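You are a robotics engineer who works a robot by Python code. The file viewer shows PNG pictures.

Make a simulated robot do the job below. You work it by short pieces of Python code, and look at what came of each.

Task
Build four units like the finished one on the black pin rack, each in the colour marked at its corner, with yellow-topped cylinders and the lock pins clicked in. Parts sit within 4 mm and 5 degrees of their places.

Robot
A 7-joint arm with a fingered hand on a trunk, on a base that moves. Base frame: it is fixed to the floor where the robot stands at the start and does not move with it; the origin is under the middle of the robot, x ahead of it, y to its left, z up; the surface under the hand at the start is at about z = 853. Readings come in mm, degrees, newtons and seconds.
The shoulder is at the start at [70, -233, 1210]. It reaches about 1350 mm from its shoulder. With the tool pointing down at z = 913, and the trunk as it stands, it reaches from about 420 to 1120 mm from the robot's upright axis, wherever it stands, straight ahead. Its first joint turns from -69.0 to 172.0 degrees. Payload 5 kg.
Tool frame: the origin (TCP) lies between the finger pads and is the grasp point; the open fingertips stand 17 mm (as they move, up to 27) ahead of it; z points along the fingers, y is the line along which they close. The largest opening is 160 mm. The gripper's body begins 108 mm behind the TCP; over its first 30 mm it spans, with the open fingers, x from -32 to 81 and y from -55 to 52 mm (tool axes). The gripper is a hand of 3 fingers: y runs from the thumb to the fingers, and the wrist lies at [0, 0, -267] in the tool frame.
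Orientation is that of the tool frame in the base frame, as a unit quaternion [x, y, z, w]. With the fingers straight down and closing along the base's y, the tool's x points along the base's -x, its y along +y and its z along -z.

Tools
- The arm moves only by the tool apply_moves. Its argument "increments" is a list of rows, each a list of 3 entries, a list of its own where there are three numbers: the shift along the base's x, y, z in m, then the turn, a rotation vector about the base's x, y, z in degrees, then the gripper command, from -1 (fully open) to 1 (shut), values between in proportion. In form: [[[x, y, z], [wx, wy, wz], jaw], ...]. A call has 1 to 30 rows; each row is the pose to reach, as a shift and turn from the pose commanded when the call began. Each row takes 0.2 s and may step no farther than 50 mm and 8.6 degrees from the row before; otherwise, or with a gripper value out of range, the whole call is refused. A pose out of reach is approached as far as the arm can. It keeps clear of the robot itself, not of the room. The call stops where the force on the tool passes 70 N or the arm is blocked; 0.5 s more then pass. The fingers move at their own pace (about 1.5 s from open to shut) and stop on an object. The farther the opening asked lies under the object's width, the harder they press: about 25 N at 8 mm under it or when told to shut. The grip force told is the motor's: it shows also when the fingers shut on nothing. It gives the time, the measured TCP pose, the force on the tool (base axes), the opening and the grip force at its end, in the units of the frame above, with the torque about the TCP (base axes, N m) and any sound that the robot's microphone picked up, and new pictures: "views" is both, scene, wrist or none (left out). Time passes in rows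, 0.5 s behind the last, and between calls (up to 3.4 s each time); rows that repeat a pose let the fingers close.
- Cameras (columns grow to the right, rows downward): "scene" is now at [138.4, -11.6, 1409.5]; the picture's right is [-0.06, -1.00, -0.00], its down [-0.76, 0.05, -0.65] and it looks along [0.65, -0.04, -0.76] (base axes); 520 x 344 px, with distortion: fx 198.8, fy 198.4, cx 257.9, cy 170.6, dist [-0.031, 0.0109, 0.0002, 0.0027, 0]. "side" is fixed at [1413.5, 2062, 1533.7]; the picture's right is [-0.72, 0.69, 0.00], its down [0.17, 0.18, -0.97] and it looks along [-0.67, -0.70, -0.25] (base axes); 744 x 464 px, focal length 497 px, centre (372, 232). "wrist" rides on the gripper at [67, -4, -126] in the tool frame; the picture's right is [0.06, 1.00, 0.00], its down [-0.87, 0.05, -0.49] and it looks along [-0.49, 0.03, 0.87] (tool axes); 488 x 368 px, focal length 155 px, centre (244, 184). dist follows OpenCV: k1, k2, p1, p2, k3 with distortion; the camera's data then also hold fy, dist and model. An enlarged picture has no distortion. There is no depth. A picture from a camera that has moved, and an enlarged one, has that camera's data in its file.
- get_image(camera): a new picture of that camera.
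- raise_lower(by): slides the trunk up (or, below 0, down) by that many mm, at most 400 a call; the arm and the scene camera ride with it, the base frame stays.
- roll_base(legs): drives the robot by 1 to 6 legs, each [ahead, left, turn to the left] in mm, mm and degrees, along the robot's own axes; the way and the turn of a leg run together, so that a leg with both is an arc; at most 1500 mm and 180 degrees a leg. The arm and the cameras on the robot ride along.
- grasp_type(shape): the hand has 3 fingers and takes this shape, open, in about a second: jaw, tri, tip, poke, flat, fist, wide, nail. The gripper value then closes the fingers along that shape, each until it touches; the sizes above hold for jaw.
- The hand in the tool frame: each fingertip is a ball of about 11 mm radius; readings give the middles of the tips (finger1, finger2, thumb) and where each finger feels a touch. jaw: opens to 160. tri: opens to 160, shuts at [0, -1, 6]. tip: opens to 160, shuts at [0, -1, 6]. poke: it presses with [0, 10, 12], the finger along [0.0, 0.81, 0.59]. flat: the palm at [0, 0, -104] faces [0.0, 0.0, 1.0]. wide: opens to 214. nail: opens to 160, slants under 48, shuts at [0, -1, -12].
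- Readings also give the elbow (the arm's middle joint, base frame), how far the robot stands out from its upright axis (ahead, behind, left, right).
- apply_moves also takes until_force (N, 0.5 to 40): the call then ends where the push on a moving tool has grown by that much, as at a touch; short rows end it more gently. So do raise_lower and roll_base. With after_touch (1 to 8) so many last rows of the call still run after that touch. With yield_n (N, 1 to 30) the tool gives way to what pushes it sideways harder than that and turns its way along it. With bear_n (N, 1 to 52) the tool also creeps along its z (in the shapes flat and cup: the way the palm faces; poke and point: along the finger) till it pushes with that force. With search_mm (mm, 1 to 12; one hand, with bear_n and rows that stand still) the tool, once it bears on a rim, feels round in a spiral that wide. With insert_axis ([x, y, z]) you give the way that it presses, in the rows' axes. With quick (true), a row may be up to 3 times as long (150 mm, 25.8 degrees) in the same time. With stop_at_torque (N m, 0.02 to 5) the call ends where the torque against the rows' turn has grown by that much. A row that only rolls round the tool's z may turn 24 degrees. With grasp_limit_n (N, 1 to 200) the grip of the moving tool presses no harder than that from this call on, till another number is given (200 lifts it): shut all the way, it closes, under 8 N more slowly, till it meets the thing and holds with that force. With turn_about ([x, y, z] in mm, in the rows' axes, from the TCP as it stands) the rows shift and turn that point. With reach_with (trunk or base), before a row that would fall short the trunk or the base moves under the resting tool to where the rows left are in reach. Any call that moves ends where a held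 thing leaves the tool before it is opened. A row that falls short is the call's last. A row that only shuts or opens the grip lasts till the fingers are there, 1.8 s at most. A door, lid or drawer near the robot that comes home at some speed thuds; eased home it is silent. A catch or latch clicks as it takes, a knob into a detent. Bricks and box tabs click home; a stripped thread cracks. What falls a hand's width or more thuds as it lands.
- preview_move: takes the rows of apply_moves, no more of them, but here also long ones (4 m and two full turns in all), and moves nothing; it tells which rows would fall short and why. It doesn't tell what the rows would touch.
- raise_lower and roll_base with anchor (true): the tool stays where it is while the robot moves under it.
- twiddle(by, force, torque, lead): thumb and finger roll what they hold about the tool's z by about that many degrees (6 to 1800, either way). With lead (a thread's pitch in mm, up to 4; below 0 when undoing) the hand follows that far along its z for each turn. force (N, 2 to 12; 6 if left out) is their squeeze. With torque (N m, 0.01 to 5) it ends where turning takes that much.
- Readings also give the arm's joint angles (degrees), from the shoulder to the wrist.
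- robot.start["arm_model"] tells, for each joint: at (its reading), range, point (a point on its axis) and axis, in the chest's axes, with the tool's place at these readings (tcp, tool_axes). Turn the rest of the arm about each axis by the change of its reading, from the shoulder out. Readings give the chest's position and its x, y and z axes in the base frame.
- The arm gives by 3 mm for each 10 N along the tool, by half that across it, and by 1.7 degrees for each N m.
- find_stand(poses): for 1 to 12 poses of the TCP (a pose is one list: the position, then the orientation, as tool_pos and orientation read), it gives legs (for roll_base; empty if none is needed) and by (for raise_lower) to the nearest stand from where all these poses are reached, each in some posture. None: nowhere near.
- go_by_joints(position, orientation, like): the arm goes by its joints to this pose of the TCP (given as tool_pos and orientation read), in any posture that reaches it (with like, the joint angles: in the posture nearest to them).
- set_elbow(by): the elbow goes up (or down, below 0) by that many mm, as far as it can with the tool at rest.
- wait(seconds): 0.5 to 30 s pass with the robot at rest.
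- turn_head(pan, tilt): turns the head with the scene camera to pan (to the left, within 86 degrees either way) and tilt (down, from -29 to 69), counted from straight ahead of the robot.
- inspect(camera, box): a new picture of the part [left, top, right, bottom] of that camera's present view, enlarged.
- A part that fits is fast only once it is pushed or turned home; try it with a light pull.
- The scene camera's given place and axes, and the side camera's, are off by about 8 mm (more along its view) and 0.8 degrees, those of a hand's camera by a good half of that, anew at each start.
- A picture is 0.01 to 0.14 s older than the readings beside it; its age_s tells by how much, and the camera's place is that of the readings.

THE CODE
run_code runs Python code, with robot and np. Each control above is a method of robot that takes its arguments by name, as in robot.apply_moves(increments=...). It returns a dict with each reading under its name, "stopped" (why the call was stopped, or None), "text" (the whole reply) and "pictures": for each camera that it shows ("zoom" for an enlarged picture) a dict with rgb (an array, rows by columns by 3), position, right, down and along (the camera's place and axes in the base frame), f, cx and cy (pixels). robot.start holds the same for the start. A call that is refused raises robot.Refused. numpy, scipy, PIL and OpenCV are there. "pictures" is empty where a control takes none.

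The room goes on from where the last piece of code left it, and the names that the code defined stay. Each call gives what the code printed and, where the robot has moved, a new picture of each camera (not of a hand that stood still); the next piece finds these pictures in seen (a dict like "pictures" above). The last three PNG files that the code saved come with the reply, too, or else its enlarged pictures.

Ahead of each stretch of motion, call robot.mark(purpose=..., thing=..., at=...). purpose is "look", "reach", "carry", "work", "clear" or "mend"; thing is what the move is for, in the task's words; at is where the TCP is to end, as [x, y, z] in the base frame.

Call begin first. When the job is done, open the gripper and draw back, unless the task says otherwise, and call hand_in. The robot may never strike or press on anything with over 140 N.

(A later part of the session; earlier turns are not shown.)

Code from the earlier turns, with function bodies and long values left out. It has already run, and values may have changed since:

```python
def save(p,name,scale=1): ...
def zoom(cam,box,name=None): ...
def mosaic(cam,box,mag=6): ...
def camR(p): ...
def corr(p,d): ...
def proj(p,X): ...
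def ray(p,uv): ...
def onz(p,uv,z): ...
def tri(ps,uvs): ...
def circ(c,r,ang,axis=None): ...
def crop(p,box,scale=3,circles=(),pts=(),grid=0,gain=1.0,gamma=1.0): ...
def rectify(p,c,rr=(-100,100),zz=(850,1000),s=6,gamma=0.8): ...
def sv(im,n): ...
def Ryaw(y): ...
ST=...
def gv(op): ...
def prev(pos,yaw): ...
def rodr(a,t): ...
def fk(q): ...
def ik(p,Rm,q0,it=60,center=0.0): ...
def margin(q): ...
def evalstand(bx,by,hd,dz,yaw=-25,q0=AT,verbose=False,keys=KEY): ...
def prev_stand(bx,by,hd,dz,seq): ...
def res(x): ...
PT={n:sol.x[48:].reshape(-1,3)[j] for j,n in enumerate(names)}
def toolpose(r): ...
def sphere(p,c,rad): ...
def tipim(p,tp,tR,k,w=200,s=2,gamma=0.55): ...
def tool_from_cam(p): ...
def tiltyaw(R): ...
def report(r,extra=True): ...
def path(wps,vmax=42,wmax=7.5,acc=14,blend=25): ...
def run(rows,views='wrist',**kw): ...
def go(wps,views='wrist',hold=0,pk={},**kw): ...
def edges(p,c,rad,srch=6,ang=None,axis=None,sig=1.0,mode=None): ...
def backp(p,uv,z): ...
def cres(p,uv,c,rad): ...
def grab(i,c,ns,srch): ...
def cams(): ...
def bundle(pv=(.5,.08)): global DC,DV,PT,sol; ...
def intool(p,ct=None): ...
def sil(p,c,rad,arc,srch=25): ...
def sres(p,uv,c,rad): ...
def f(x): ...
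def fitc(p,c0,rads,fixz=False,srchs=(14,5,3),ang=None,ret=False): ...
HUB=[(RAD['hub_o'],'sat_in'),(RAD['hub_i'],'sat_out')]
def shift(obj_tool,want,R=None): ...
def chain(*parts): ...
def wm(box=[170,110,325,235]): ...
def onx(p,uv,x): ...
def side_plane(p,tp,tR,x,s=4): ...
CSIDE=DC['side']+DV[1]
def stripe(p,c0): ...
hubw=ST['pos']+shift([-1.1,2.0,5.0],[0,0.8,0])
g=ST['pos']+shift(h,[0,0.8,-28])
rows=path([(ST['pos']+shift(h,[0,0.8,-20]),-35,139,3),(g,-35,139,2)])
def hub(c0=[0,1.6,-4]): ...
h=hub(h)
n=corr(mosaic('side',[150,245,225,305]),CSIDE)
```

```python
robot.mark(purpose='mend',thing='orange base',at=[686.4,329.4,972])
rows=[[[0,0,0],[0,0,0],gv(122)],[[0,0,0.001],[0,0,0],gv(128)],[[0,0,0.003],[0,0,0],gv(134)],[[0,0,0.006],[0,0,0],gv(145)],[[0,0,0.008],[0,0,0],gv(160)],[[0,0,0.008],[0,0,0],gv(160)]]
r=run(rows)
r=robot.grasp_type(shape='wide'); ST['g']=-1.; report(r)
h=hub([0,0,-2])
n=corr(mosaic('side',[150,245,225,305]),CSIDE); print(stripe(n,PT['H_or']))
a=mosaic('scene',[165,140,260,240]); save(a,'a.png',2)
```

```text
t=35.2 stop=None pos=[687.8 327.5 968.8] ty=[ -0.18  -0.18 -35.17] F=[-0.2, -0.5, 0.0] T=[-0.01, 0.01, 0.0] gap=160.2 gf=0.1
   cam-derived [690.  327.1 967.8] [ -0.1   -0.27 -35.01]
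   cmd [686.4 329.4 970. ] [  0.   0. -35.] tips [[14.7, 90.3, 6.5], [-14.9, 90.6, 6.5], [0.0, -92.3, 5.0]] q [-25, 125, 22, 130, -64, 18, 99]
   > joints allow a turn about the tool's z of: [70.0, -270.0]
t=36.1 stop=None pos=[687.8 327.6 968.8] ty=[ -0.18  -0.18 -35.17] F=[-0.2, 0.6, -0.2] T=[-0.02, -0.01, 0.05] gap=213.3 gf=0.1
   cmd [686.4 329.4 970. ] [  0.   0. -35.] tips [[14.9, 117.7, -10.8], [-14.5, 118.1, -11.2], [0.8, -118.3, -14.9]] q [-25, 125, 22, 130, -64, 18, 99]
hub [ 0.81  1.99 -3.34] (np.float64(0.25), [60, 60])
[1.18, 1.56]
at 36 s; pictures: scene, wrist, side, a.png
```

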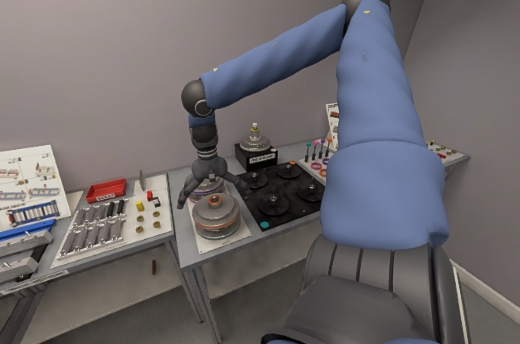

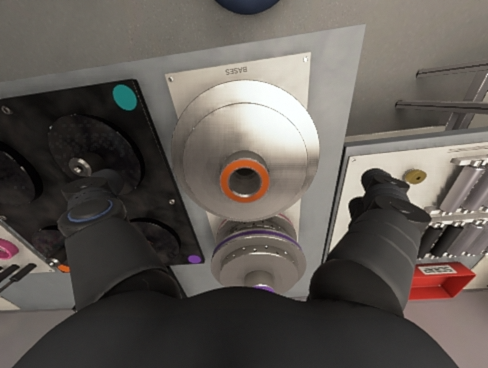

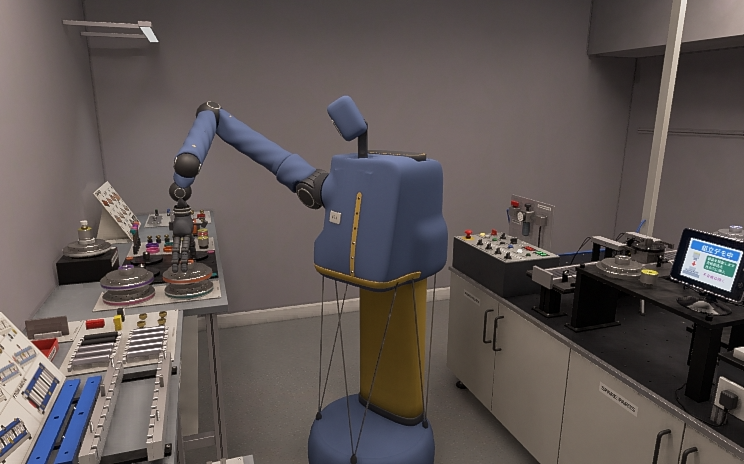

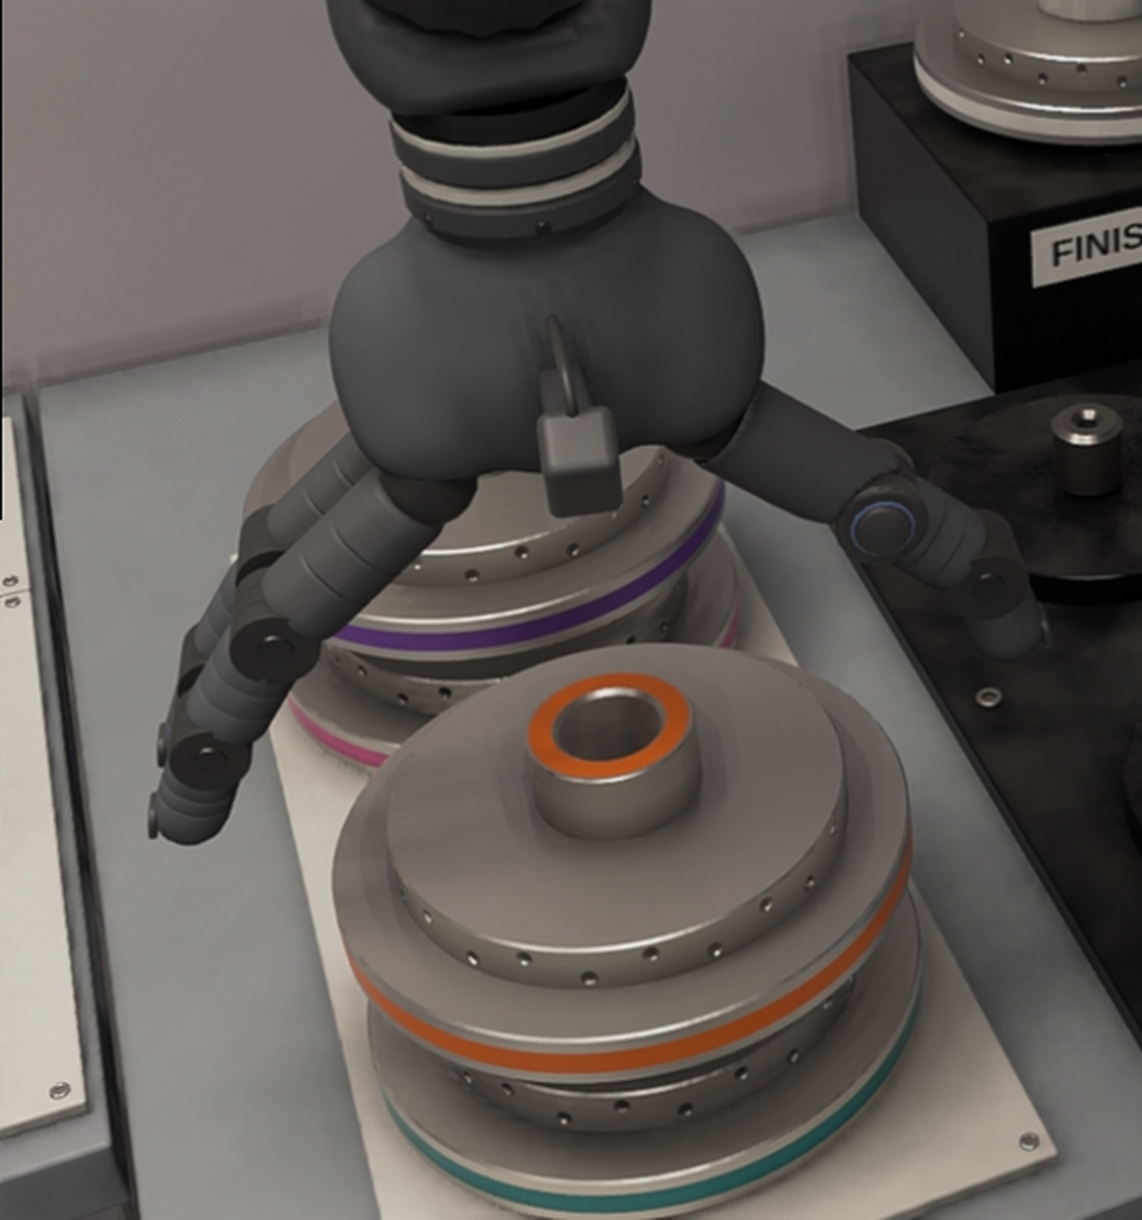

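```python
FULL=[214.]
def gv(op): return float(np.clip(1-2*op/FULL[0],-1,1))
g=ST['pos']+shift(h,[0,0.6,-48])
robot.mark(purpose='reach',thing='orange base',at=g.tolist())
r=go([(g,-35,186,16)],hold=1)
h=hub([0,.6,-48])
a=mosaic('scene',[165,140,260,240]); save(a,'a.png',2)
b=mosaic('wrist',[100,120,390,260]); save(b,'b.png')
```

```text
t=37.6 stop=None pos=[687.5 329.3 925.6] ty=[ -0.18  -0.18 -35.17] F=[0.2, -0.2, -0.4] T=[0.0, -0.03, 0.01] gap=190.2 gf=14.5
   cam-derived [688.7 328.9 924.4] [ -0.15  -0.32 -35.02]
   cmd [686.5 331.  925.3] [  0.   0. -35.] tips [[15.2, 100.0, 0.4], [-14.9, 102.9, -2.0], [-0.8, -102.1, -2.0]] q [-30, 124, 21, 130, -61, 14, 100]
   > joints allow a turn about the tool's z of: [70.0, -270.0]
hub [ -0.55   0.93 -46.98] (np.float64(0.26), [60, 60])
at 38 s; pictures: scene, wrist, side, a.png, b.png
```

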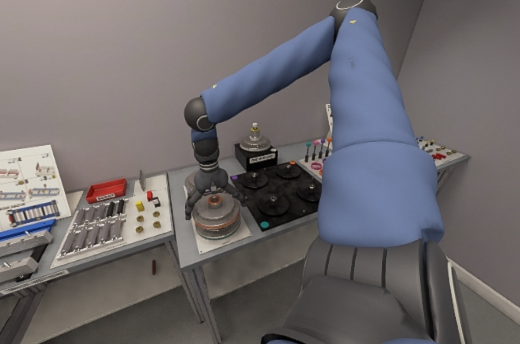

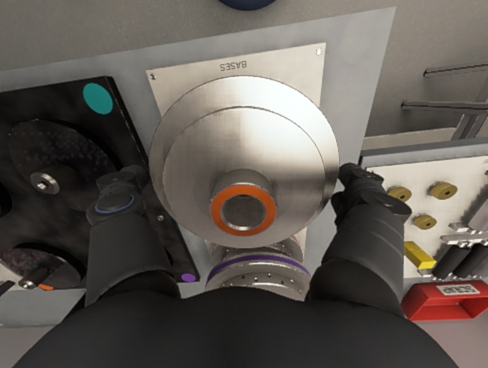

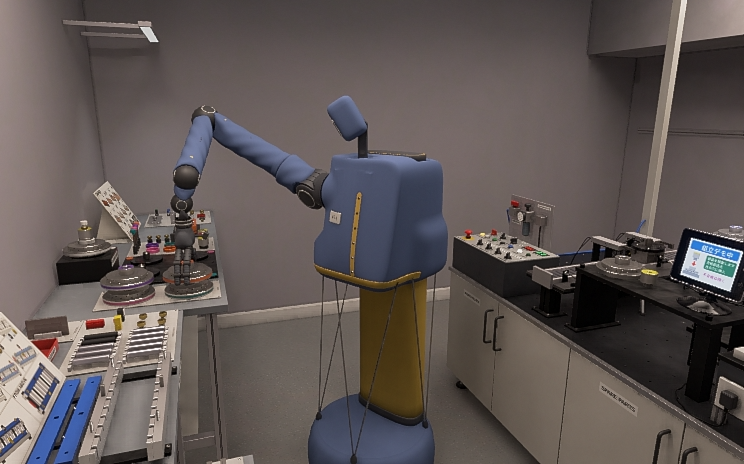

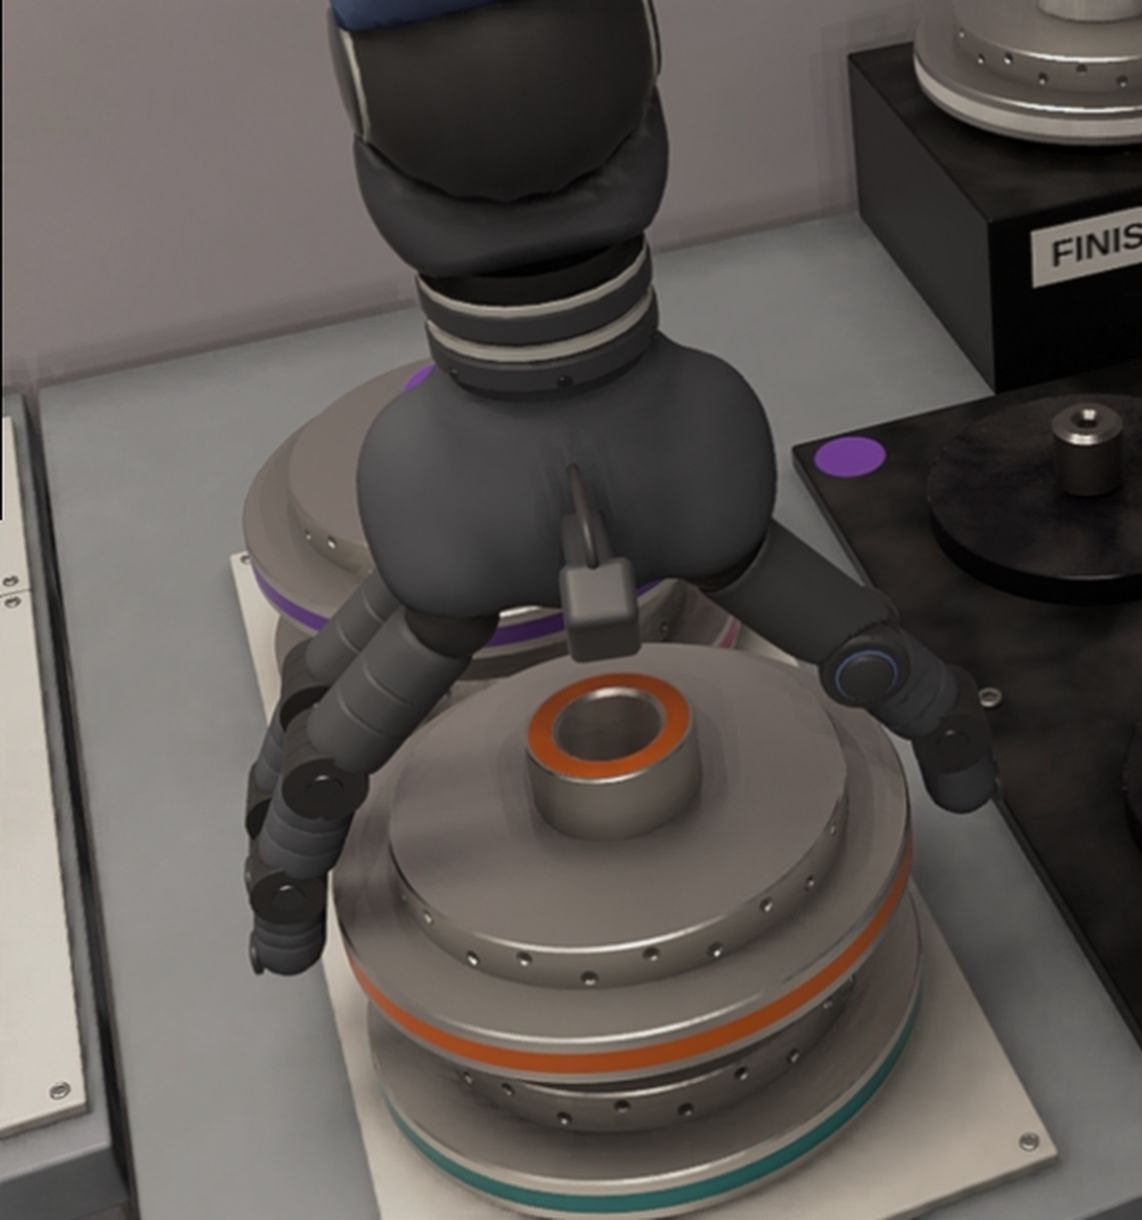

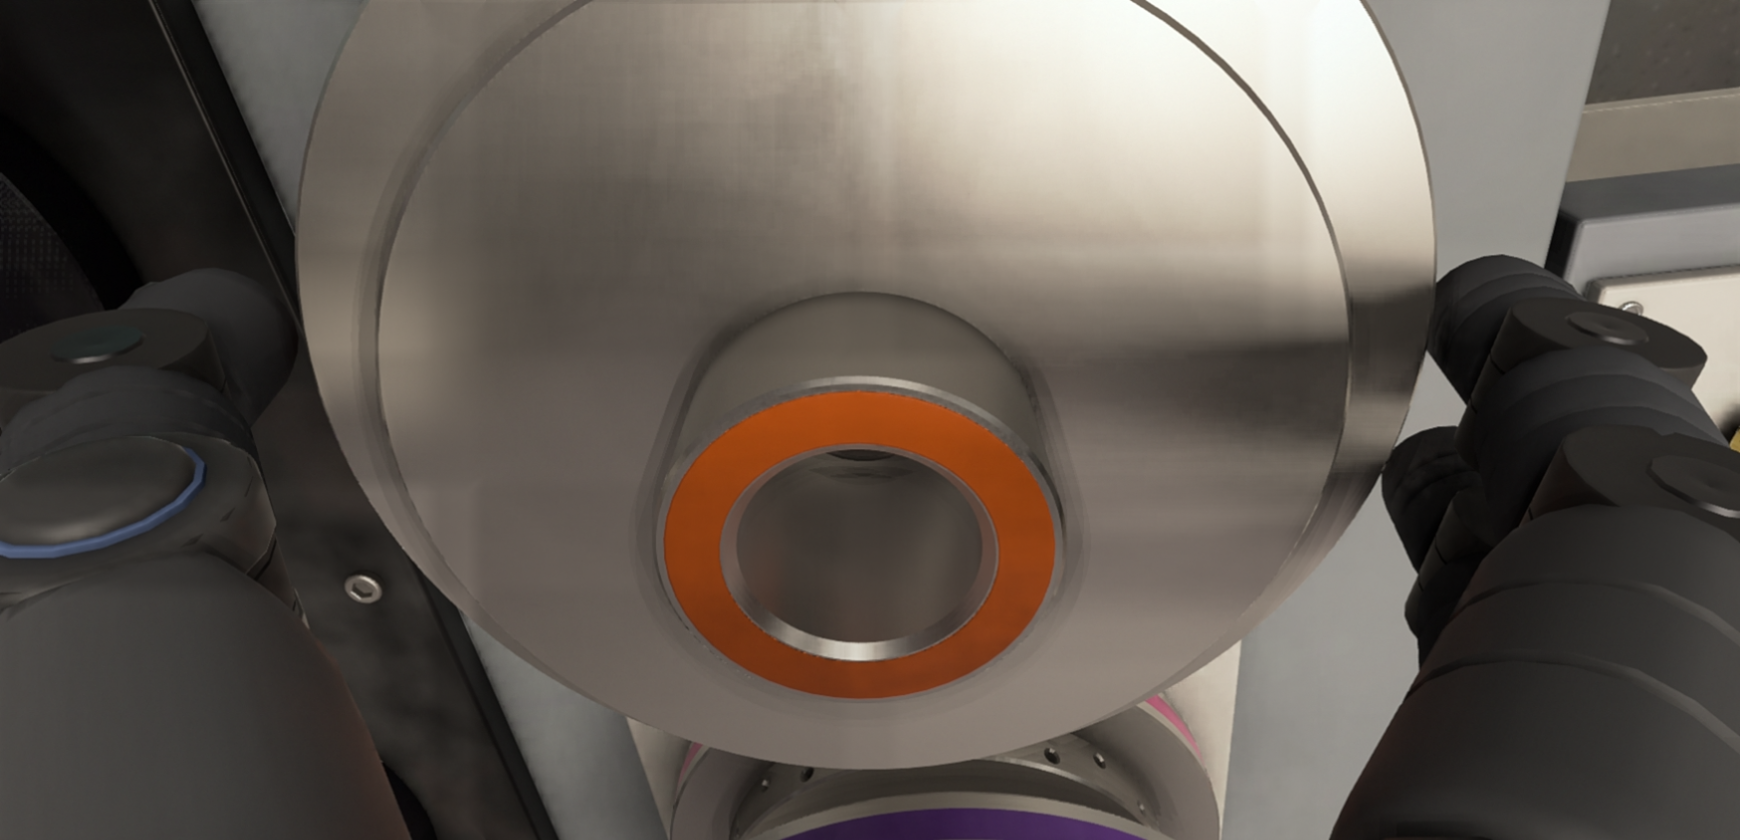

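```python
print(onx(b,(1610,326),26.5),onx(b,(97,343),13.5),onx(b,(1715,487),26.5),onx(b,(70,500),15.5))
r=robot.wait(seconds=0.5); report(r)
```

```text
[ 26.5  95.6 -26.1] [ 13.5 -97.6 -28.5] [ 26.5  79.4 -62.9] [ 15.5 -74.8 -63. ]
t=38.1 stop=None pos=[687.5 329.2 925.6] ty=[ -0.18  -0.18 -35.17] F=[1.0, -1.0, 0.2] T=[-0.02, 0.01, -0.01] gap=179.3 gf=0.1
   cmd [686.5 331.  925.3] [  0.   0. -35.] tips [[15.3, 104.2, -1.0], [-15.0, 104.3, -1.1], [0.1, -105.2, -2.5]] q [-30, 124, 21, 130, -61, 14, 100]
   > mean force: [0.34, 0.12, 0.48]
at 38 s; pictures: scene, wrist, side
```

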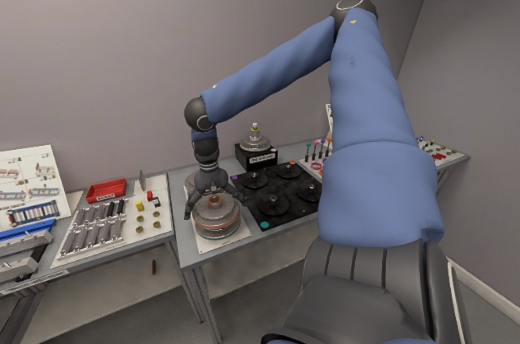

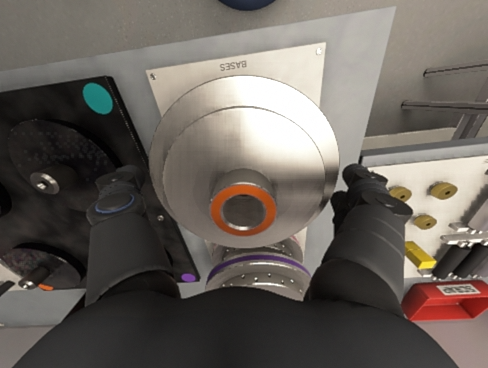

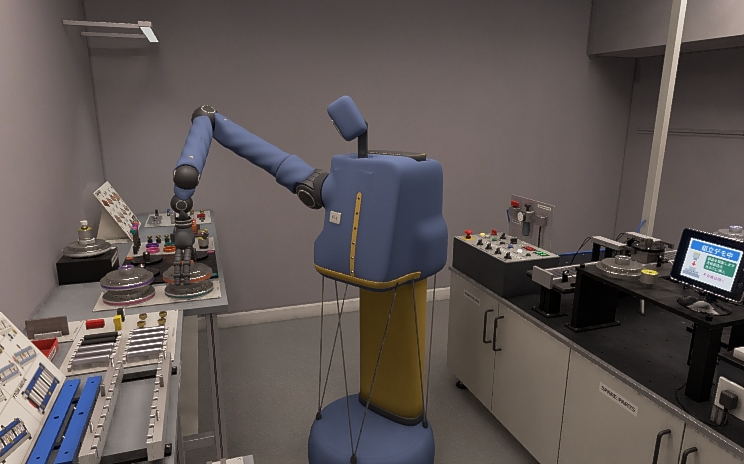

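```python
r=run(chain(('grip',0),('hold',4)))
h=hub([0,.6,-47])
r=go([(ST['pos']+[0,0,7],-35,0,3)],hold=2)
h=hub(h)
n=corr(mosaic('side',[150,245,225,305]),CSIDE); print(stripe(n,PT['H_or']))
b=mosaic('wrist',[100,120,390,260]); save(b,'b.png')
```

```text
t=40.1 stop=None pos=[687.8 329.2 925.7] ty=[ -0.07  -0.22 -35.17] F=[0.1, 0.3, 2.5] T=[0.03, -0.1, -0.01] gap=169.8 gf=25.5
   cam-derived [688.9 329.8 925.9] [ -0.01  -0.2  -35.01]
   cmd [686.5 331.  925.3] [  0.   0. -35.] tips [[15.0, 94.6, 3.2], [-15.4, 95.1, 3.2], [0.7, -94.2, 3.6]] q [-30, 124, 21, 130, -61, 14, 100]
   > mean force: [0.21, 0.43, 1.13]
   > touch: [[14.4, 85.9, -6.5], [-15.2, 85.5, -6.5], [0.2, -83.6, -7.2]]
   > joints allow a turn about the tool's z of: [70.0, -270.0]
hub [ -0.58   0.68 -46.04] (np.float64(0.47), [60, 60])
t=41.2 stop=None pos=[688.1 331.5 927.9] ty=[ -0.25  -0.4  -35.17] F=[1.9, 0.0, -10.9] T=[-0.07, 0.11, 0.0] gap=168.5 gf=24.6
   cam-derived [689.8 330.2 927.8] [ -0.12  -0.28 -34.96]
   cmd [686.5 331.  932.3] [  0.   0. -35.] tips [[14.8, 93.8, 4.0], [-15.3, 93.5, 4.0], [-0.4, -94.8, 3.2]] q [-29, 125, 21, 130, -62, 14, 100]
   > mean force: [1.59, -0.82, -10.32]
   > touch: [[15.2, 84.7, -5.4], [-14.6, 85.2, -5.1], [0.5, -84.9, -4.5]]
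   > joints allow a turn about the tool's z of: [70.0, -270.0]
hub [ -0.69  -0.23 -43.92] (np.float64(0.25), [60, 60])
[1.24, 1.55]
at 41 s; pictures: scene, wrist, side, b.png
```

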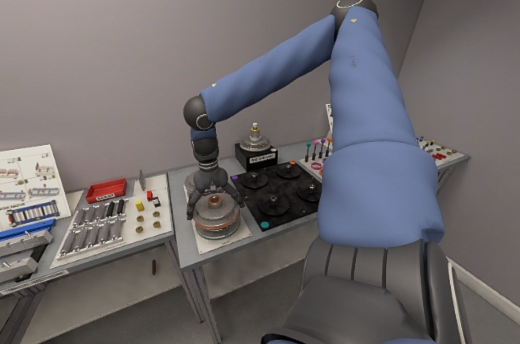

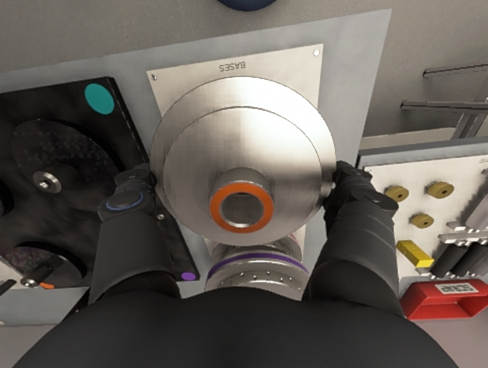

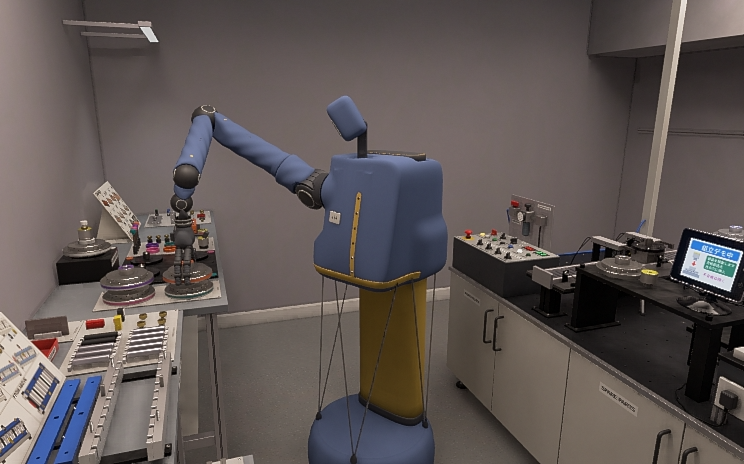

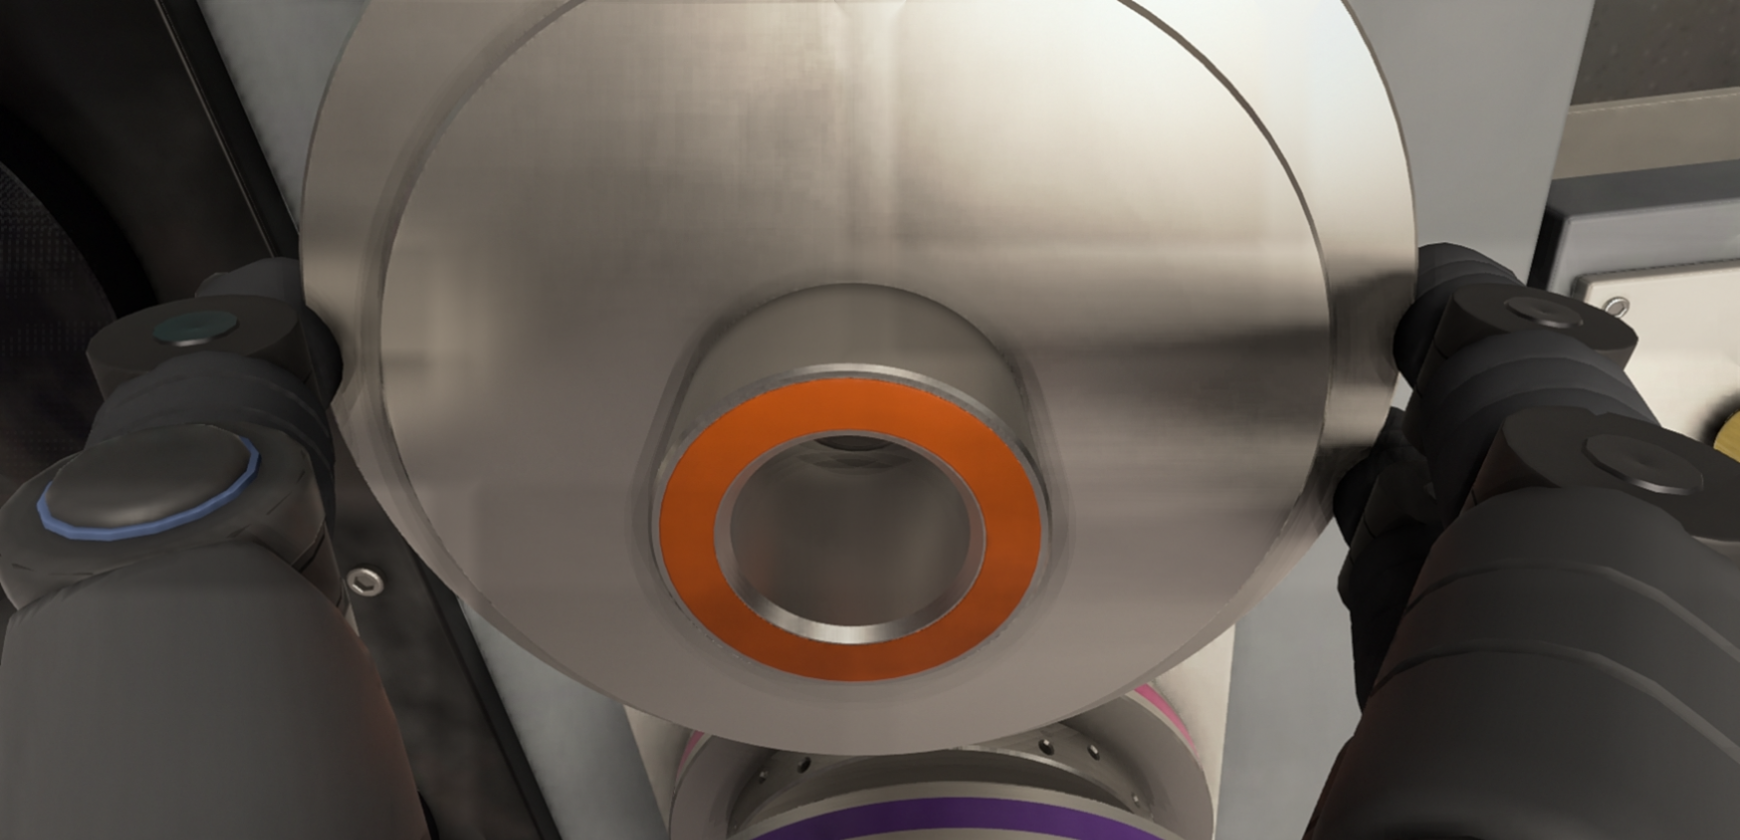

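```python
r=go([(ST['pos']+[0,0,4],-35,0,2)],hold=2)
h=hub(h)
n=corr(mosaic('side',[150,245,225,305]),CSIDE); print(stripe(n,PT['H_or']))
```

```text
t=42.2 stop=None pos=[687.9 329.8 932.8] ty=[ -0.25  -0.4  -35.17] F=[-1.4, 1.3, -7.6] T=[-0.06, -0.02, -0.01] gap=165.8 gf=25.7
   cam-derived [690.6 330.9 933.5] [ -0.14  -0.29 -34.94]
   cmd [686.5 331.  936.3] [  0.   0. -35.] tips [[14.8, 93.8, 4.0], [-15.2, 94.4, 4.9], [-0.5, -94.6, 3.6]] q [-29, 125, 21, 130, -62, 15, 100]
   > mean force: [-1.45, 0.82, -8.5]
   > touch: [[14.2, 85.0, -0.7], [-14.9, 85.4, -0.2], [0.4, -84.1, 1.7]]
   > joints allow a turn about the tool's z of: [70.0, -270.0]
hub [ -0.6   -0.39 -38.37] (np.float64(0.27), [60, 60])
[1.23, 1.56]
at 42 s; pictures: scene, wrist, side, 298_zoom.png, 299_zoom.png, 300_zoom.png
```

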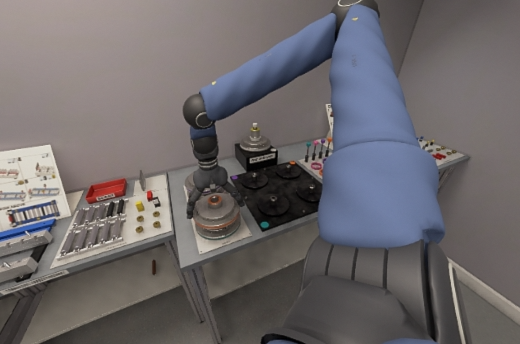

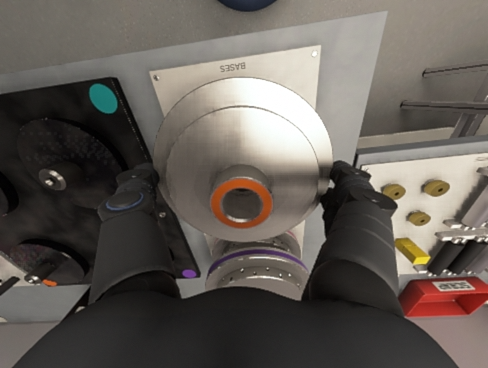

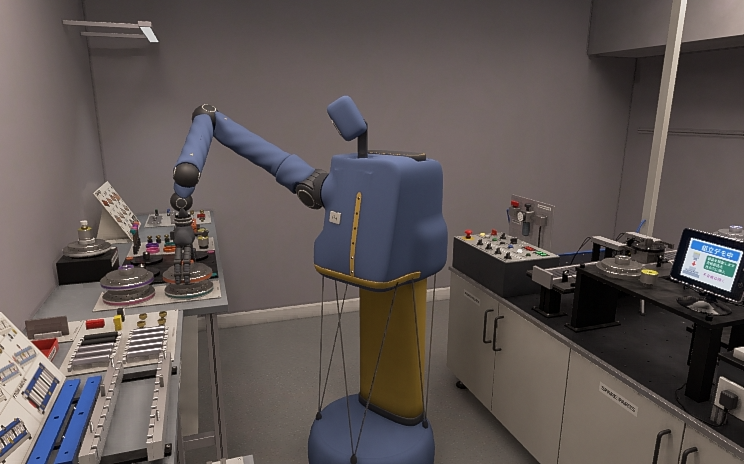

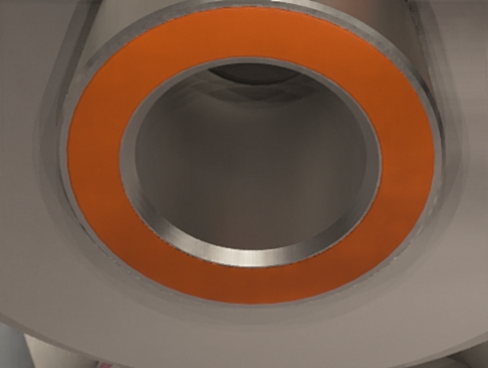

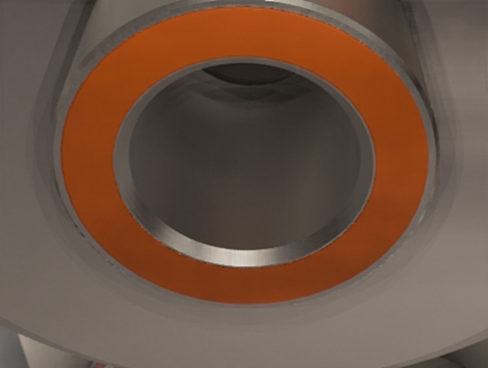

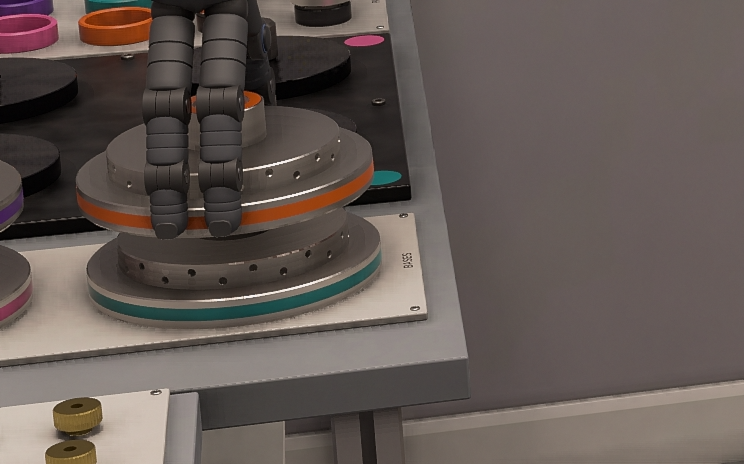

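```python
hubw=ST['pos']+shift([-0.6,-0.4,-38.4+3],[0,1.65,0]); print(hubw)
robot.mark(purpose='mend',thing='orange base',at=(hubw-[0,0,4]).tolist())
r=run(chain(('grip',190),[(hubw+[0,0,6],-35,190,18)]))
r=robot.grasp_type(shape='tri'); FULL[0]=160.; ST['g']=-1.; report(r)
r=run(chain(('grip',64),('hold',1)))
h=hub([0,1.6,6])
g=ST['pos']+shift(h,[0,1.65,-4.0])
r=run(chain([(g,-35,64,5)],('hold',1),('grip',0),('hold',4)))
h=hub([0,1.6,-4])
ty=ST['R'].apply([0,1.,0])
r=go([(ST['pos']+4*ty,-35,0,2)],hold=3); print('Fy tool',np.array(r['mean force'])@ty)
h=hub(h)
```

```text
[685.84477988 328.9808569  971.73656899]
t=45.1 stop=None pos=[687.  328.  976.8] ty=[ -0.14  -0.07 -35.06] F=[-0.4, 1.0, 0.9] T=[-0.01, 0.02, 0.04] gap=190.5 gf=0.1
   cam-derived [688.2 327.6 976.7] [ -0.03  -0.32 -35.02]
   cmd [685.8 329.  977.7] [  0.   0. -35.] tips [[15.1, 104.9, -2.9], [-14.4, 106.2, -3.2], [0.0, -107.1, -4.6]] q [-24, 125, 22, 130, -64, 19, 99]
   > joints allow a turn about the tool's z of: [70.0, -270.0]
t=46.0 stop=None pos=[686.8 328.3 977. ] ty=[ -0.18  -0.18 -35.06] F=[0.1, 0.7, -0.2] T=[0.01, -0.05, 0.0] gap=160.0 gf=0.0
   cmd [685.8 329.  977.7] [  0.   0. -35.] tips [[14.8, 91.7, 5.9], [-14.9, 91.0, 6.1], [0.2, -92.6, 4.9]] q [-24, 125, 22, 130, -64, 19, 99]
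t=48.6 stop=None pos=[686.8 328.3 977. ] ty=[ -0.18  -0.18 -35.06] F=[-0.2, 0.2, 0.5] T=[0.0, 0.01, -0.01] gap=64.0 gf=0.1
   cam-derived [688.  328.  976.8] [ -0.09  -0.35 -35.02]
   cmd [685.8 329.  977.7] [  0.   0. -35.] tips [[15.1, 42.7, 5.6], [-14.8, 41.8, 5.8], [0.2, -44.5, 4.8]] q [-24, 125, 22, 130, -64, 19, 99]
   > mean force: [-0.04, -0.08, 0.09]
   > joints allow a turn about the tool's z of: [70.0, -270.0]
hub [0.31 2.52 4.68] (np.float64(0.25), [60, 60])
t=51.3 stop=None pos=[687.2 327.9 968.7] ty=[ -0.14  -0.07 -35.06] F=[0.4, -0.3, 0.9] T=[0.03, 0.02, 0.02] gap=40.5 gf=25.0
   cam-derived [689.3 328.2 967.8] [ -0.08  -0.13 -34.94]
   cmd [686.1 329.9 969.1] [  0.   0. -35.] tips [[15.4, 31.2, 6.0], [-14.6, 31.1, 6.4], [-0.8, -30.4, 4.0]] q [-25, 125, 21, 130, -64, 18, 99]
   > mean force: [-0.08, 0.19, 0.08]
   > touch: [[11.8, 23.0, 5.9], [-11.9, 23.8, 6.1], [0.0, -21.5, 3.8]]
   > joints allow a turn about the tool's z of: [70.0, -270.0]
hub [-0.35  2.08 -4.42] (np.float64(0.25), [60, 60])
t=52.4 stop=None pos=[687.7 331.  968.5] ty=[ -0.43  -0.22 -35.17] F=[-4.3, -4.7, 0.3] T=[-0.01, 0.0, -0.02] gap=40.3 gf=24.8
   cam-derived [691.2 330.1 966.6] [ -0.16  -0.49 -34.98]
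   cmd [688.4 333.1 969.1] [  0.   0. -35.] tips [[15.3, 30.3, 5.4], [-14.6, 31.1, 6.4], [0.2, -31.5, 5.1]] q [-26, 125, 22, 130, -64, 19, 100]
   > mean force: [-3.7, -5.21, 0.07]
   > touch: [[12.2, 23.5, 6.4], [-12.3, 22.9, 6.8], [-0.4, -22.9, 4.9]]
   > joints allow a turn about the tool's z of: [70.0, -270.0]
Fy tool -6.390014965244518
hub [-0.31  1.39 -4.54] (np.float64(0.25), [60, 60])
at 52 s; pictures: scene, wrist, side, 305_zoom.png, 307_zoom.png, 309_zoom.png
```

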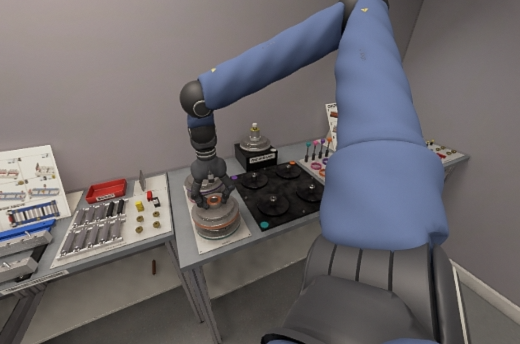

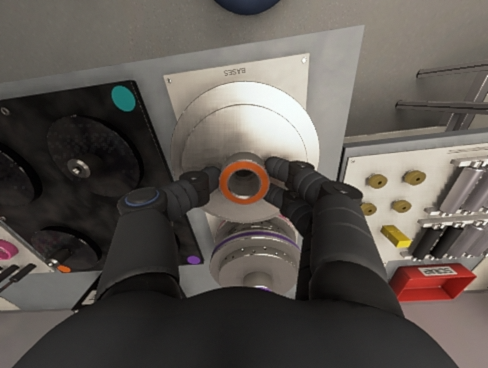

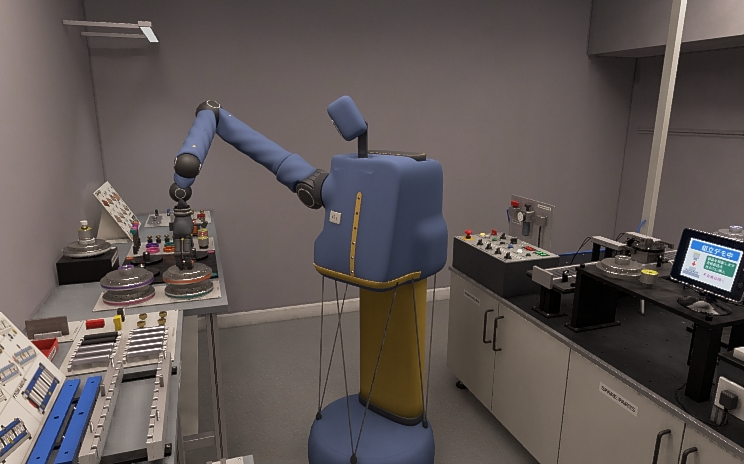

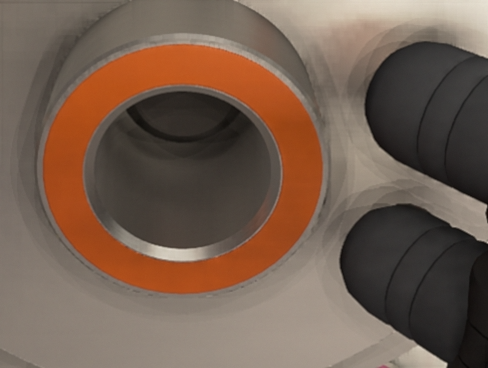

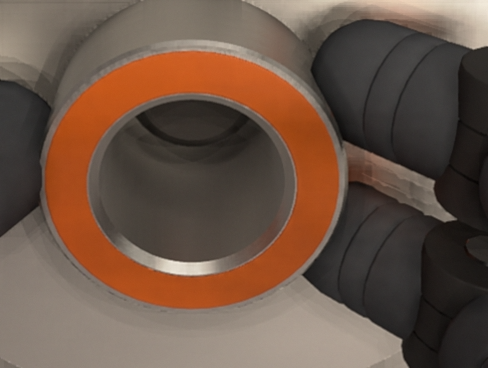

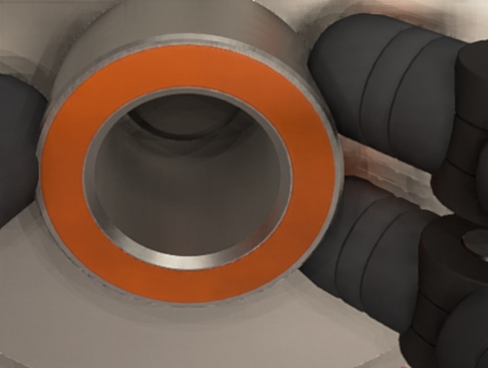

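```python
r=run([[[0,0,0],[0,0,0],1.0]]*3,grasp_limit_n=200)
p0=ST['pos'].copy()
r=run(chain(('grip',56),[(p0+8*ty,-35,56,3)],('hold',3))); print('Fy tool',np.array(r['mean force'])@ty)
h=hub([0,-6,-4.5])
r=go([(ST['pos']+[0,0,4],-35,56,1.5)],hold=3); print('Fy tool',np.array(r['mean force'])@ty)
h=hub(h)
```

```text
t=53.1 stop=None pos=[687.8 331.  968.5] ty=[ -0.43  -0.22 -35.17] F=[-4.7, -5.3, 0.0] T=[-0.01, -0.01, -0.03] gap=40.3 gf=25.1
   cam-derived [691.2 330.2 966.6] [ -0.17  -0.5  -34.98]
   cmd [688.4 333.1 969.1] [  0.   0. -35.] tips [[15.3, 30.3, 5.4], [-14.9, 29.6, 5.6], [0.2, -31.5, 5.1]] q [-26, 125, 22, 130, -64, 19, 100]
   > mean force: [-4.35, -5.68, 0.2]
   > touch: [[12.7, 22.9, 6.2], [-11.7, 22.9, 5.6], [-0.5, -23.0, 4.3]]
   > joints allow a turn about the tool's z of: [70.0, -270.0]
t=56.6 stop=None pos=[691.9 338.8 968.7] ty=[ -0.32  -0.26 -35.17] F=[-2.8, -4.0, 0.1] T=[0.03, 0.02, -0.02] gap=58.3 gf=0.0
   cam-derived [694.3 338.6 968.4] [ -0.22  -0.31 -34.95]
   cmd [693.  339.7 969.1] [  0.   0. -35.] tips [[15.4, 37.4, 6.1], [-15.3, 38.6, 6.6], [-0.1, -42.0, 5.1]] q [-26, 126, 22, 129, -63, 19, 100]
   > mean force: [-2.38, -2.52, -0.2]
   > touch: [-, -, [-0.1, -31.3, 4.6]]
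   > joints allow a turn about the tool's z of: [70.0, -270.0]
Fy tool -3.4293750701237493
hub [-0.43 -7.69 -3.83] (np.float64(0.25), [60, 60])
t=57.9 stop=None pos=[692.2 337.5 971. ] ty=[ -0.25  -0.4  -35.17] F=[-3.0, -4.9, -1.5] T=[0.02, -0.02, 0.01] gap=56.5 gf=0.1
   cam-derived [694.1 336.4 970.8] [ -0.16  -0.21 -35.07]
   cmd [693.  339.7 973.1] [  0.   0. -35.] tips [[15.4, 37.4, 6.1], [-15.3, 38.6, 6.6], [-0.2, -40.8, 4.8]] q [-26, 126, 22, 129, -63, 19, 100]
   > mean force: [-3.4, -5.1, -2.27]
   > touch: [-, -, [0.5, -31.4, 5.1]]
   > joints allow a turn about the tool's z of: [70.0, -270.0]
Fy tool -6.127835309467415
hub [-0.38 -6.86 -1.79] (np.float64(0.25), [60, 60])
at 58 s; pictures: scene, wrist, side, 313_zoom.png, 315_zoom.png
```

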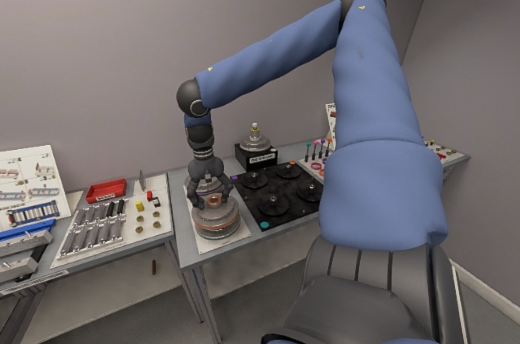

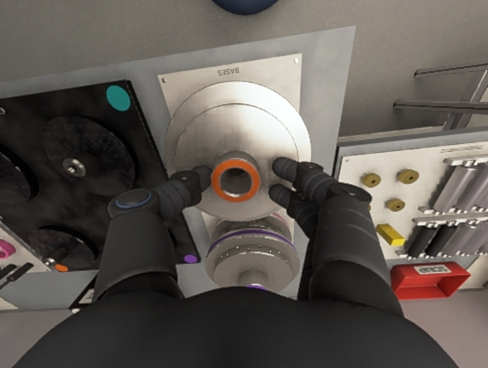

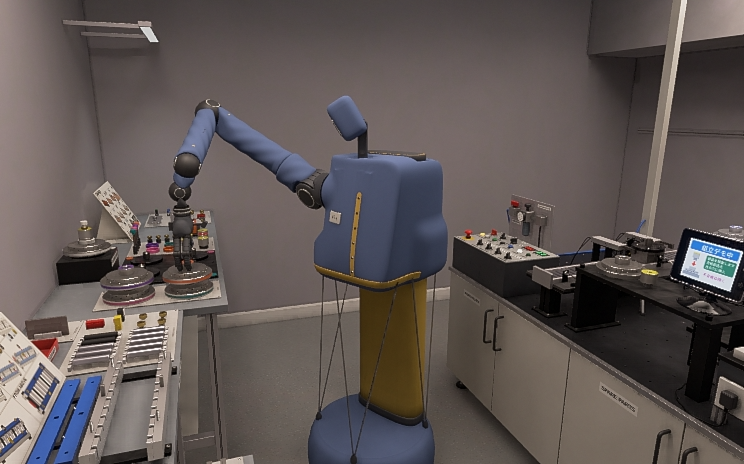

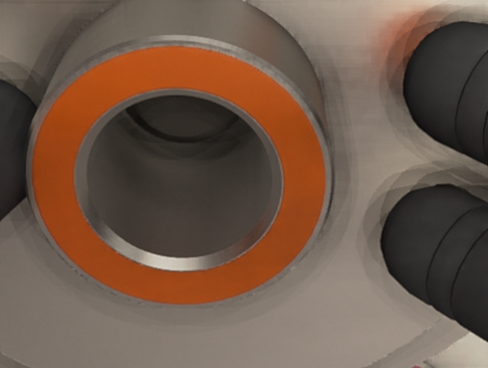

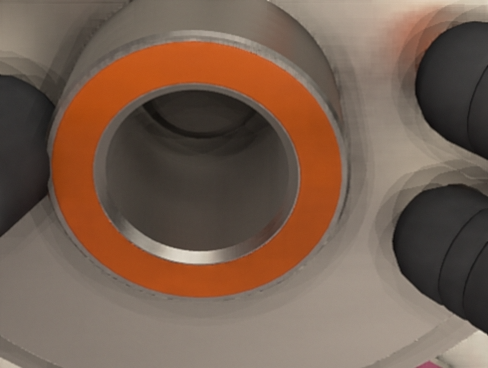

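```python
r=go([(ST['pos']+2.2*ty+[0,0,-4.8],-35,56,1.5)],hold=3); print('Fy tool',np.array(r['mean force'])@ty)
h=hub([0,-7,-4])
r=run(chain(('grip',0),('hold',4))); print('Fy tool',np.array(r['mean force'])@ty)
h=hub(h)
```

```text
t=59.4 stop=None pos=[692.7 337.2 968.3] ty=[ -0.43  -0.59 -35.17] F=[-6.0, -8.3, 3.4] T=[-0.17, 0.11, 0.0] gap=57.2 gf=0.1
   cam-derived [694.1 337.8 967.9] [ -0.35  -0.65 -35.07]
   cmd [694.2 341.5 968.3] [  0.   0. -35.] tips [[15.4, 37.4, 6.1], [-15.3, 38.6, 6.6], [-0.2, -40.8, 4.8]] q [-27, 127, 23, 129, -63, 19, 100]
   > mean force: [-5.89, -8.64, 3.97]
   > touch: [-, -, [0.3, -32.3, 5.9]]
   > joints allow a turn about the tool's z of: [70.0, -270.0]
Fy tool -10.455838872764552
hub [-0.38 -7.33 -3.75] (np.float64(0.25), [60, 60])
t=61.8 stop=None pos=[694.6 339.9 966.5] ty=[  0.04  -0.25 -35.17] F=[-0.1, -1.1, 0.3] T=[0.03, -0.03, 0.0] gap=40.5 gf=24.6
   cam-derived [697.  339.8 967.7] [ -0.01  -0.23 -35.06]
   cmd [694.2 341.5 968.3] [  0.   0. -35.] tips [[14.1, 19.5, 5.9], [-14.4, 18.6, 6.0], [0.2, -42.7, 4.5]] q [-27, 126, 23, 129, -63, 19, 100]
   > mean force: [-1.73, -2.47, 1.34]
   > touch: [[12.2, 12.4, 5.7], [-11.0, 12.2, 5.8], [0.5, -34.2, 5.6]]
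   > joints allow a turn about the tool's z of: [70.0, -270.0]
Fy tool -3.01559278428112
hub [-0.27 -9.65 -5.25] (np.float64(0.25), [60, 60])
at 62 s; pictures: scene, wrist, side, 318_zoom.png, 320_zoom.png
```

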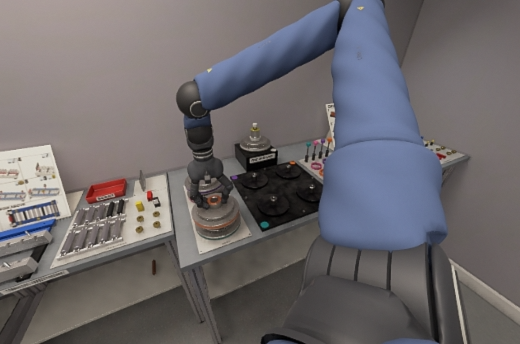

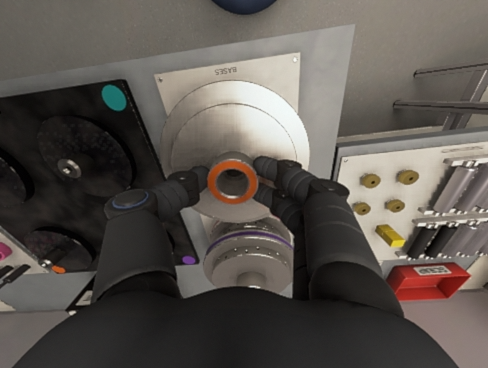

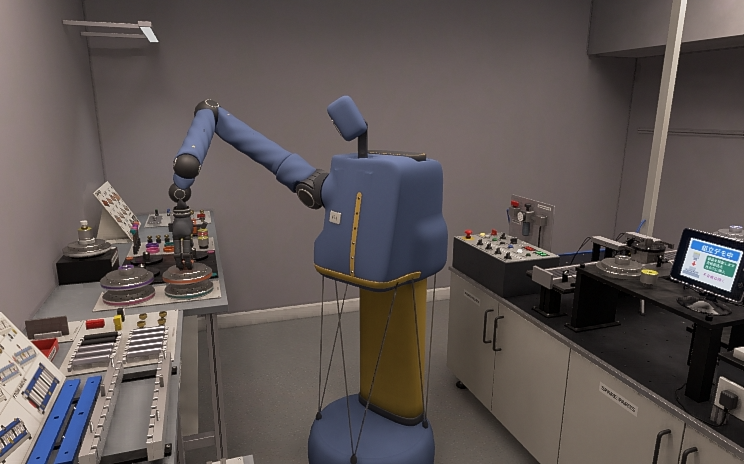

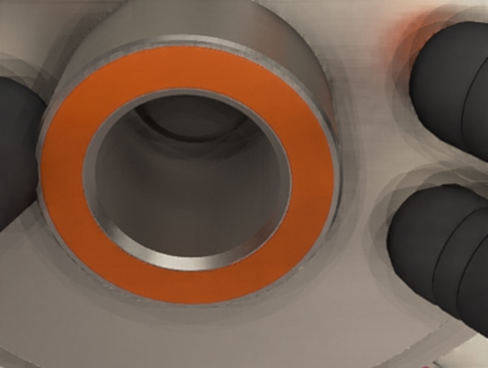

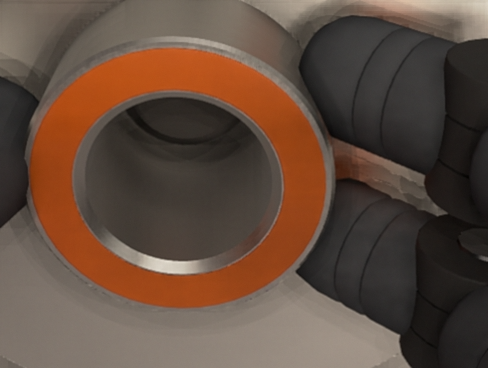

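```python
def fingers():
    p=mosaic('wrist',[165,140,330,215]); return p
A0=fingers()
r=go([(ST['pos']+5*ty,-35,0,1.5)],hold=5); print('Fy tool',np.array(r['mean force'])@ty, np.array(r['force'])@ty)
h=hub(h); A1=fingers()
sv(np.vstack([A0['rgb'],A1['rgb']]),'a.png')
n=corr(mosaic('side',[150,245,225,305]),CSIDE); sv(rectify(n,PT['H_or'],(-95,95),(860,1000),5),'b.png')
```

```text
t=63.7 stop=None pos=[695.2 342.  966. ] ty=[ -0.39  -0.48 -35.17] F=[-6.3, -12.3, 0.6] T=[-0.1, 0.05, 0.05] gap=41.7 gf=25.2
   cam-derived [697.6 341.7 966.6] [ -0.43  -0.65 -35.05]
   cmd [697.1 345.6 968.3] [  0.   0. -35.] tips [[15.4, 16.2, 5.1], [-14.5, 18.1, 5.0], [0.0, -44.6, 5.4]] q [-27, 127, 23, 129, -62, 19, 101]
   > mean force: [-5.22, -12.11, -0.16]
   > touch: [[11.6, 8.9, 5.6], [-11.9, 10.1, 5.6], [0.4, -36.9, 4.1]]
   > joints allow a turn about the tool's z of: [70.0, -270.0]
Fy tool -12.914000254092151 -13.68910169376619
hub [ -0.47 -12.39  -5.47] (np.float64(0.25), [60, 60])
at 64 s; pictures: scene, wrist, side, a.png, b.png
```

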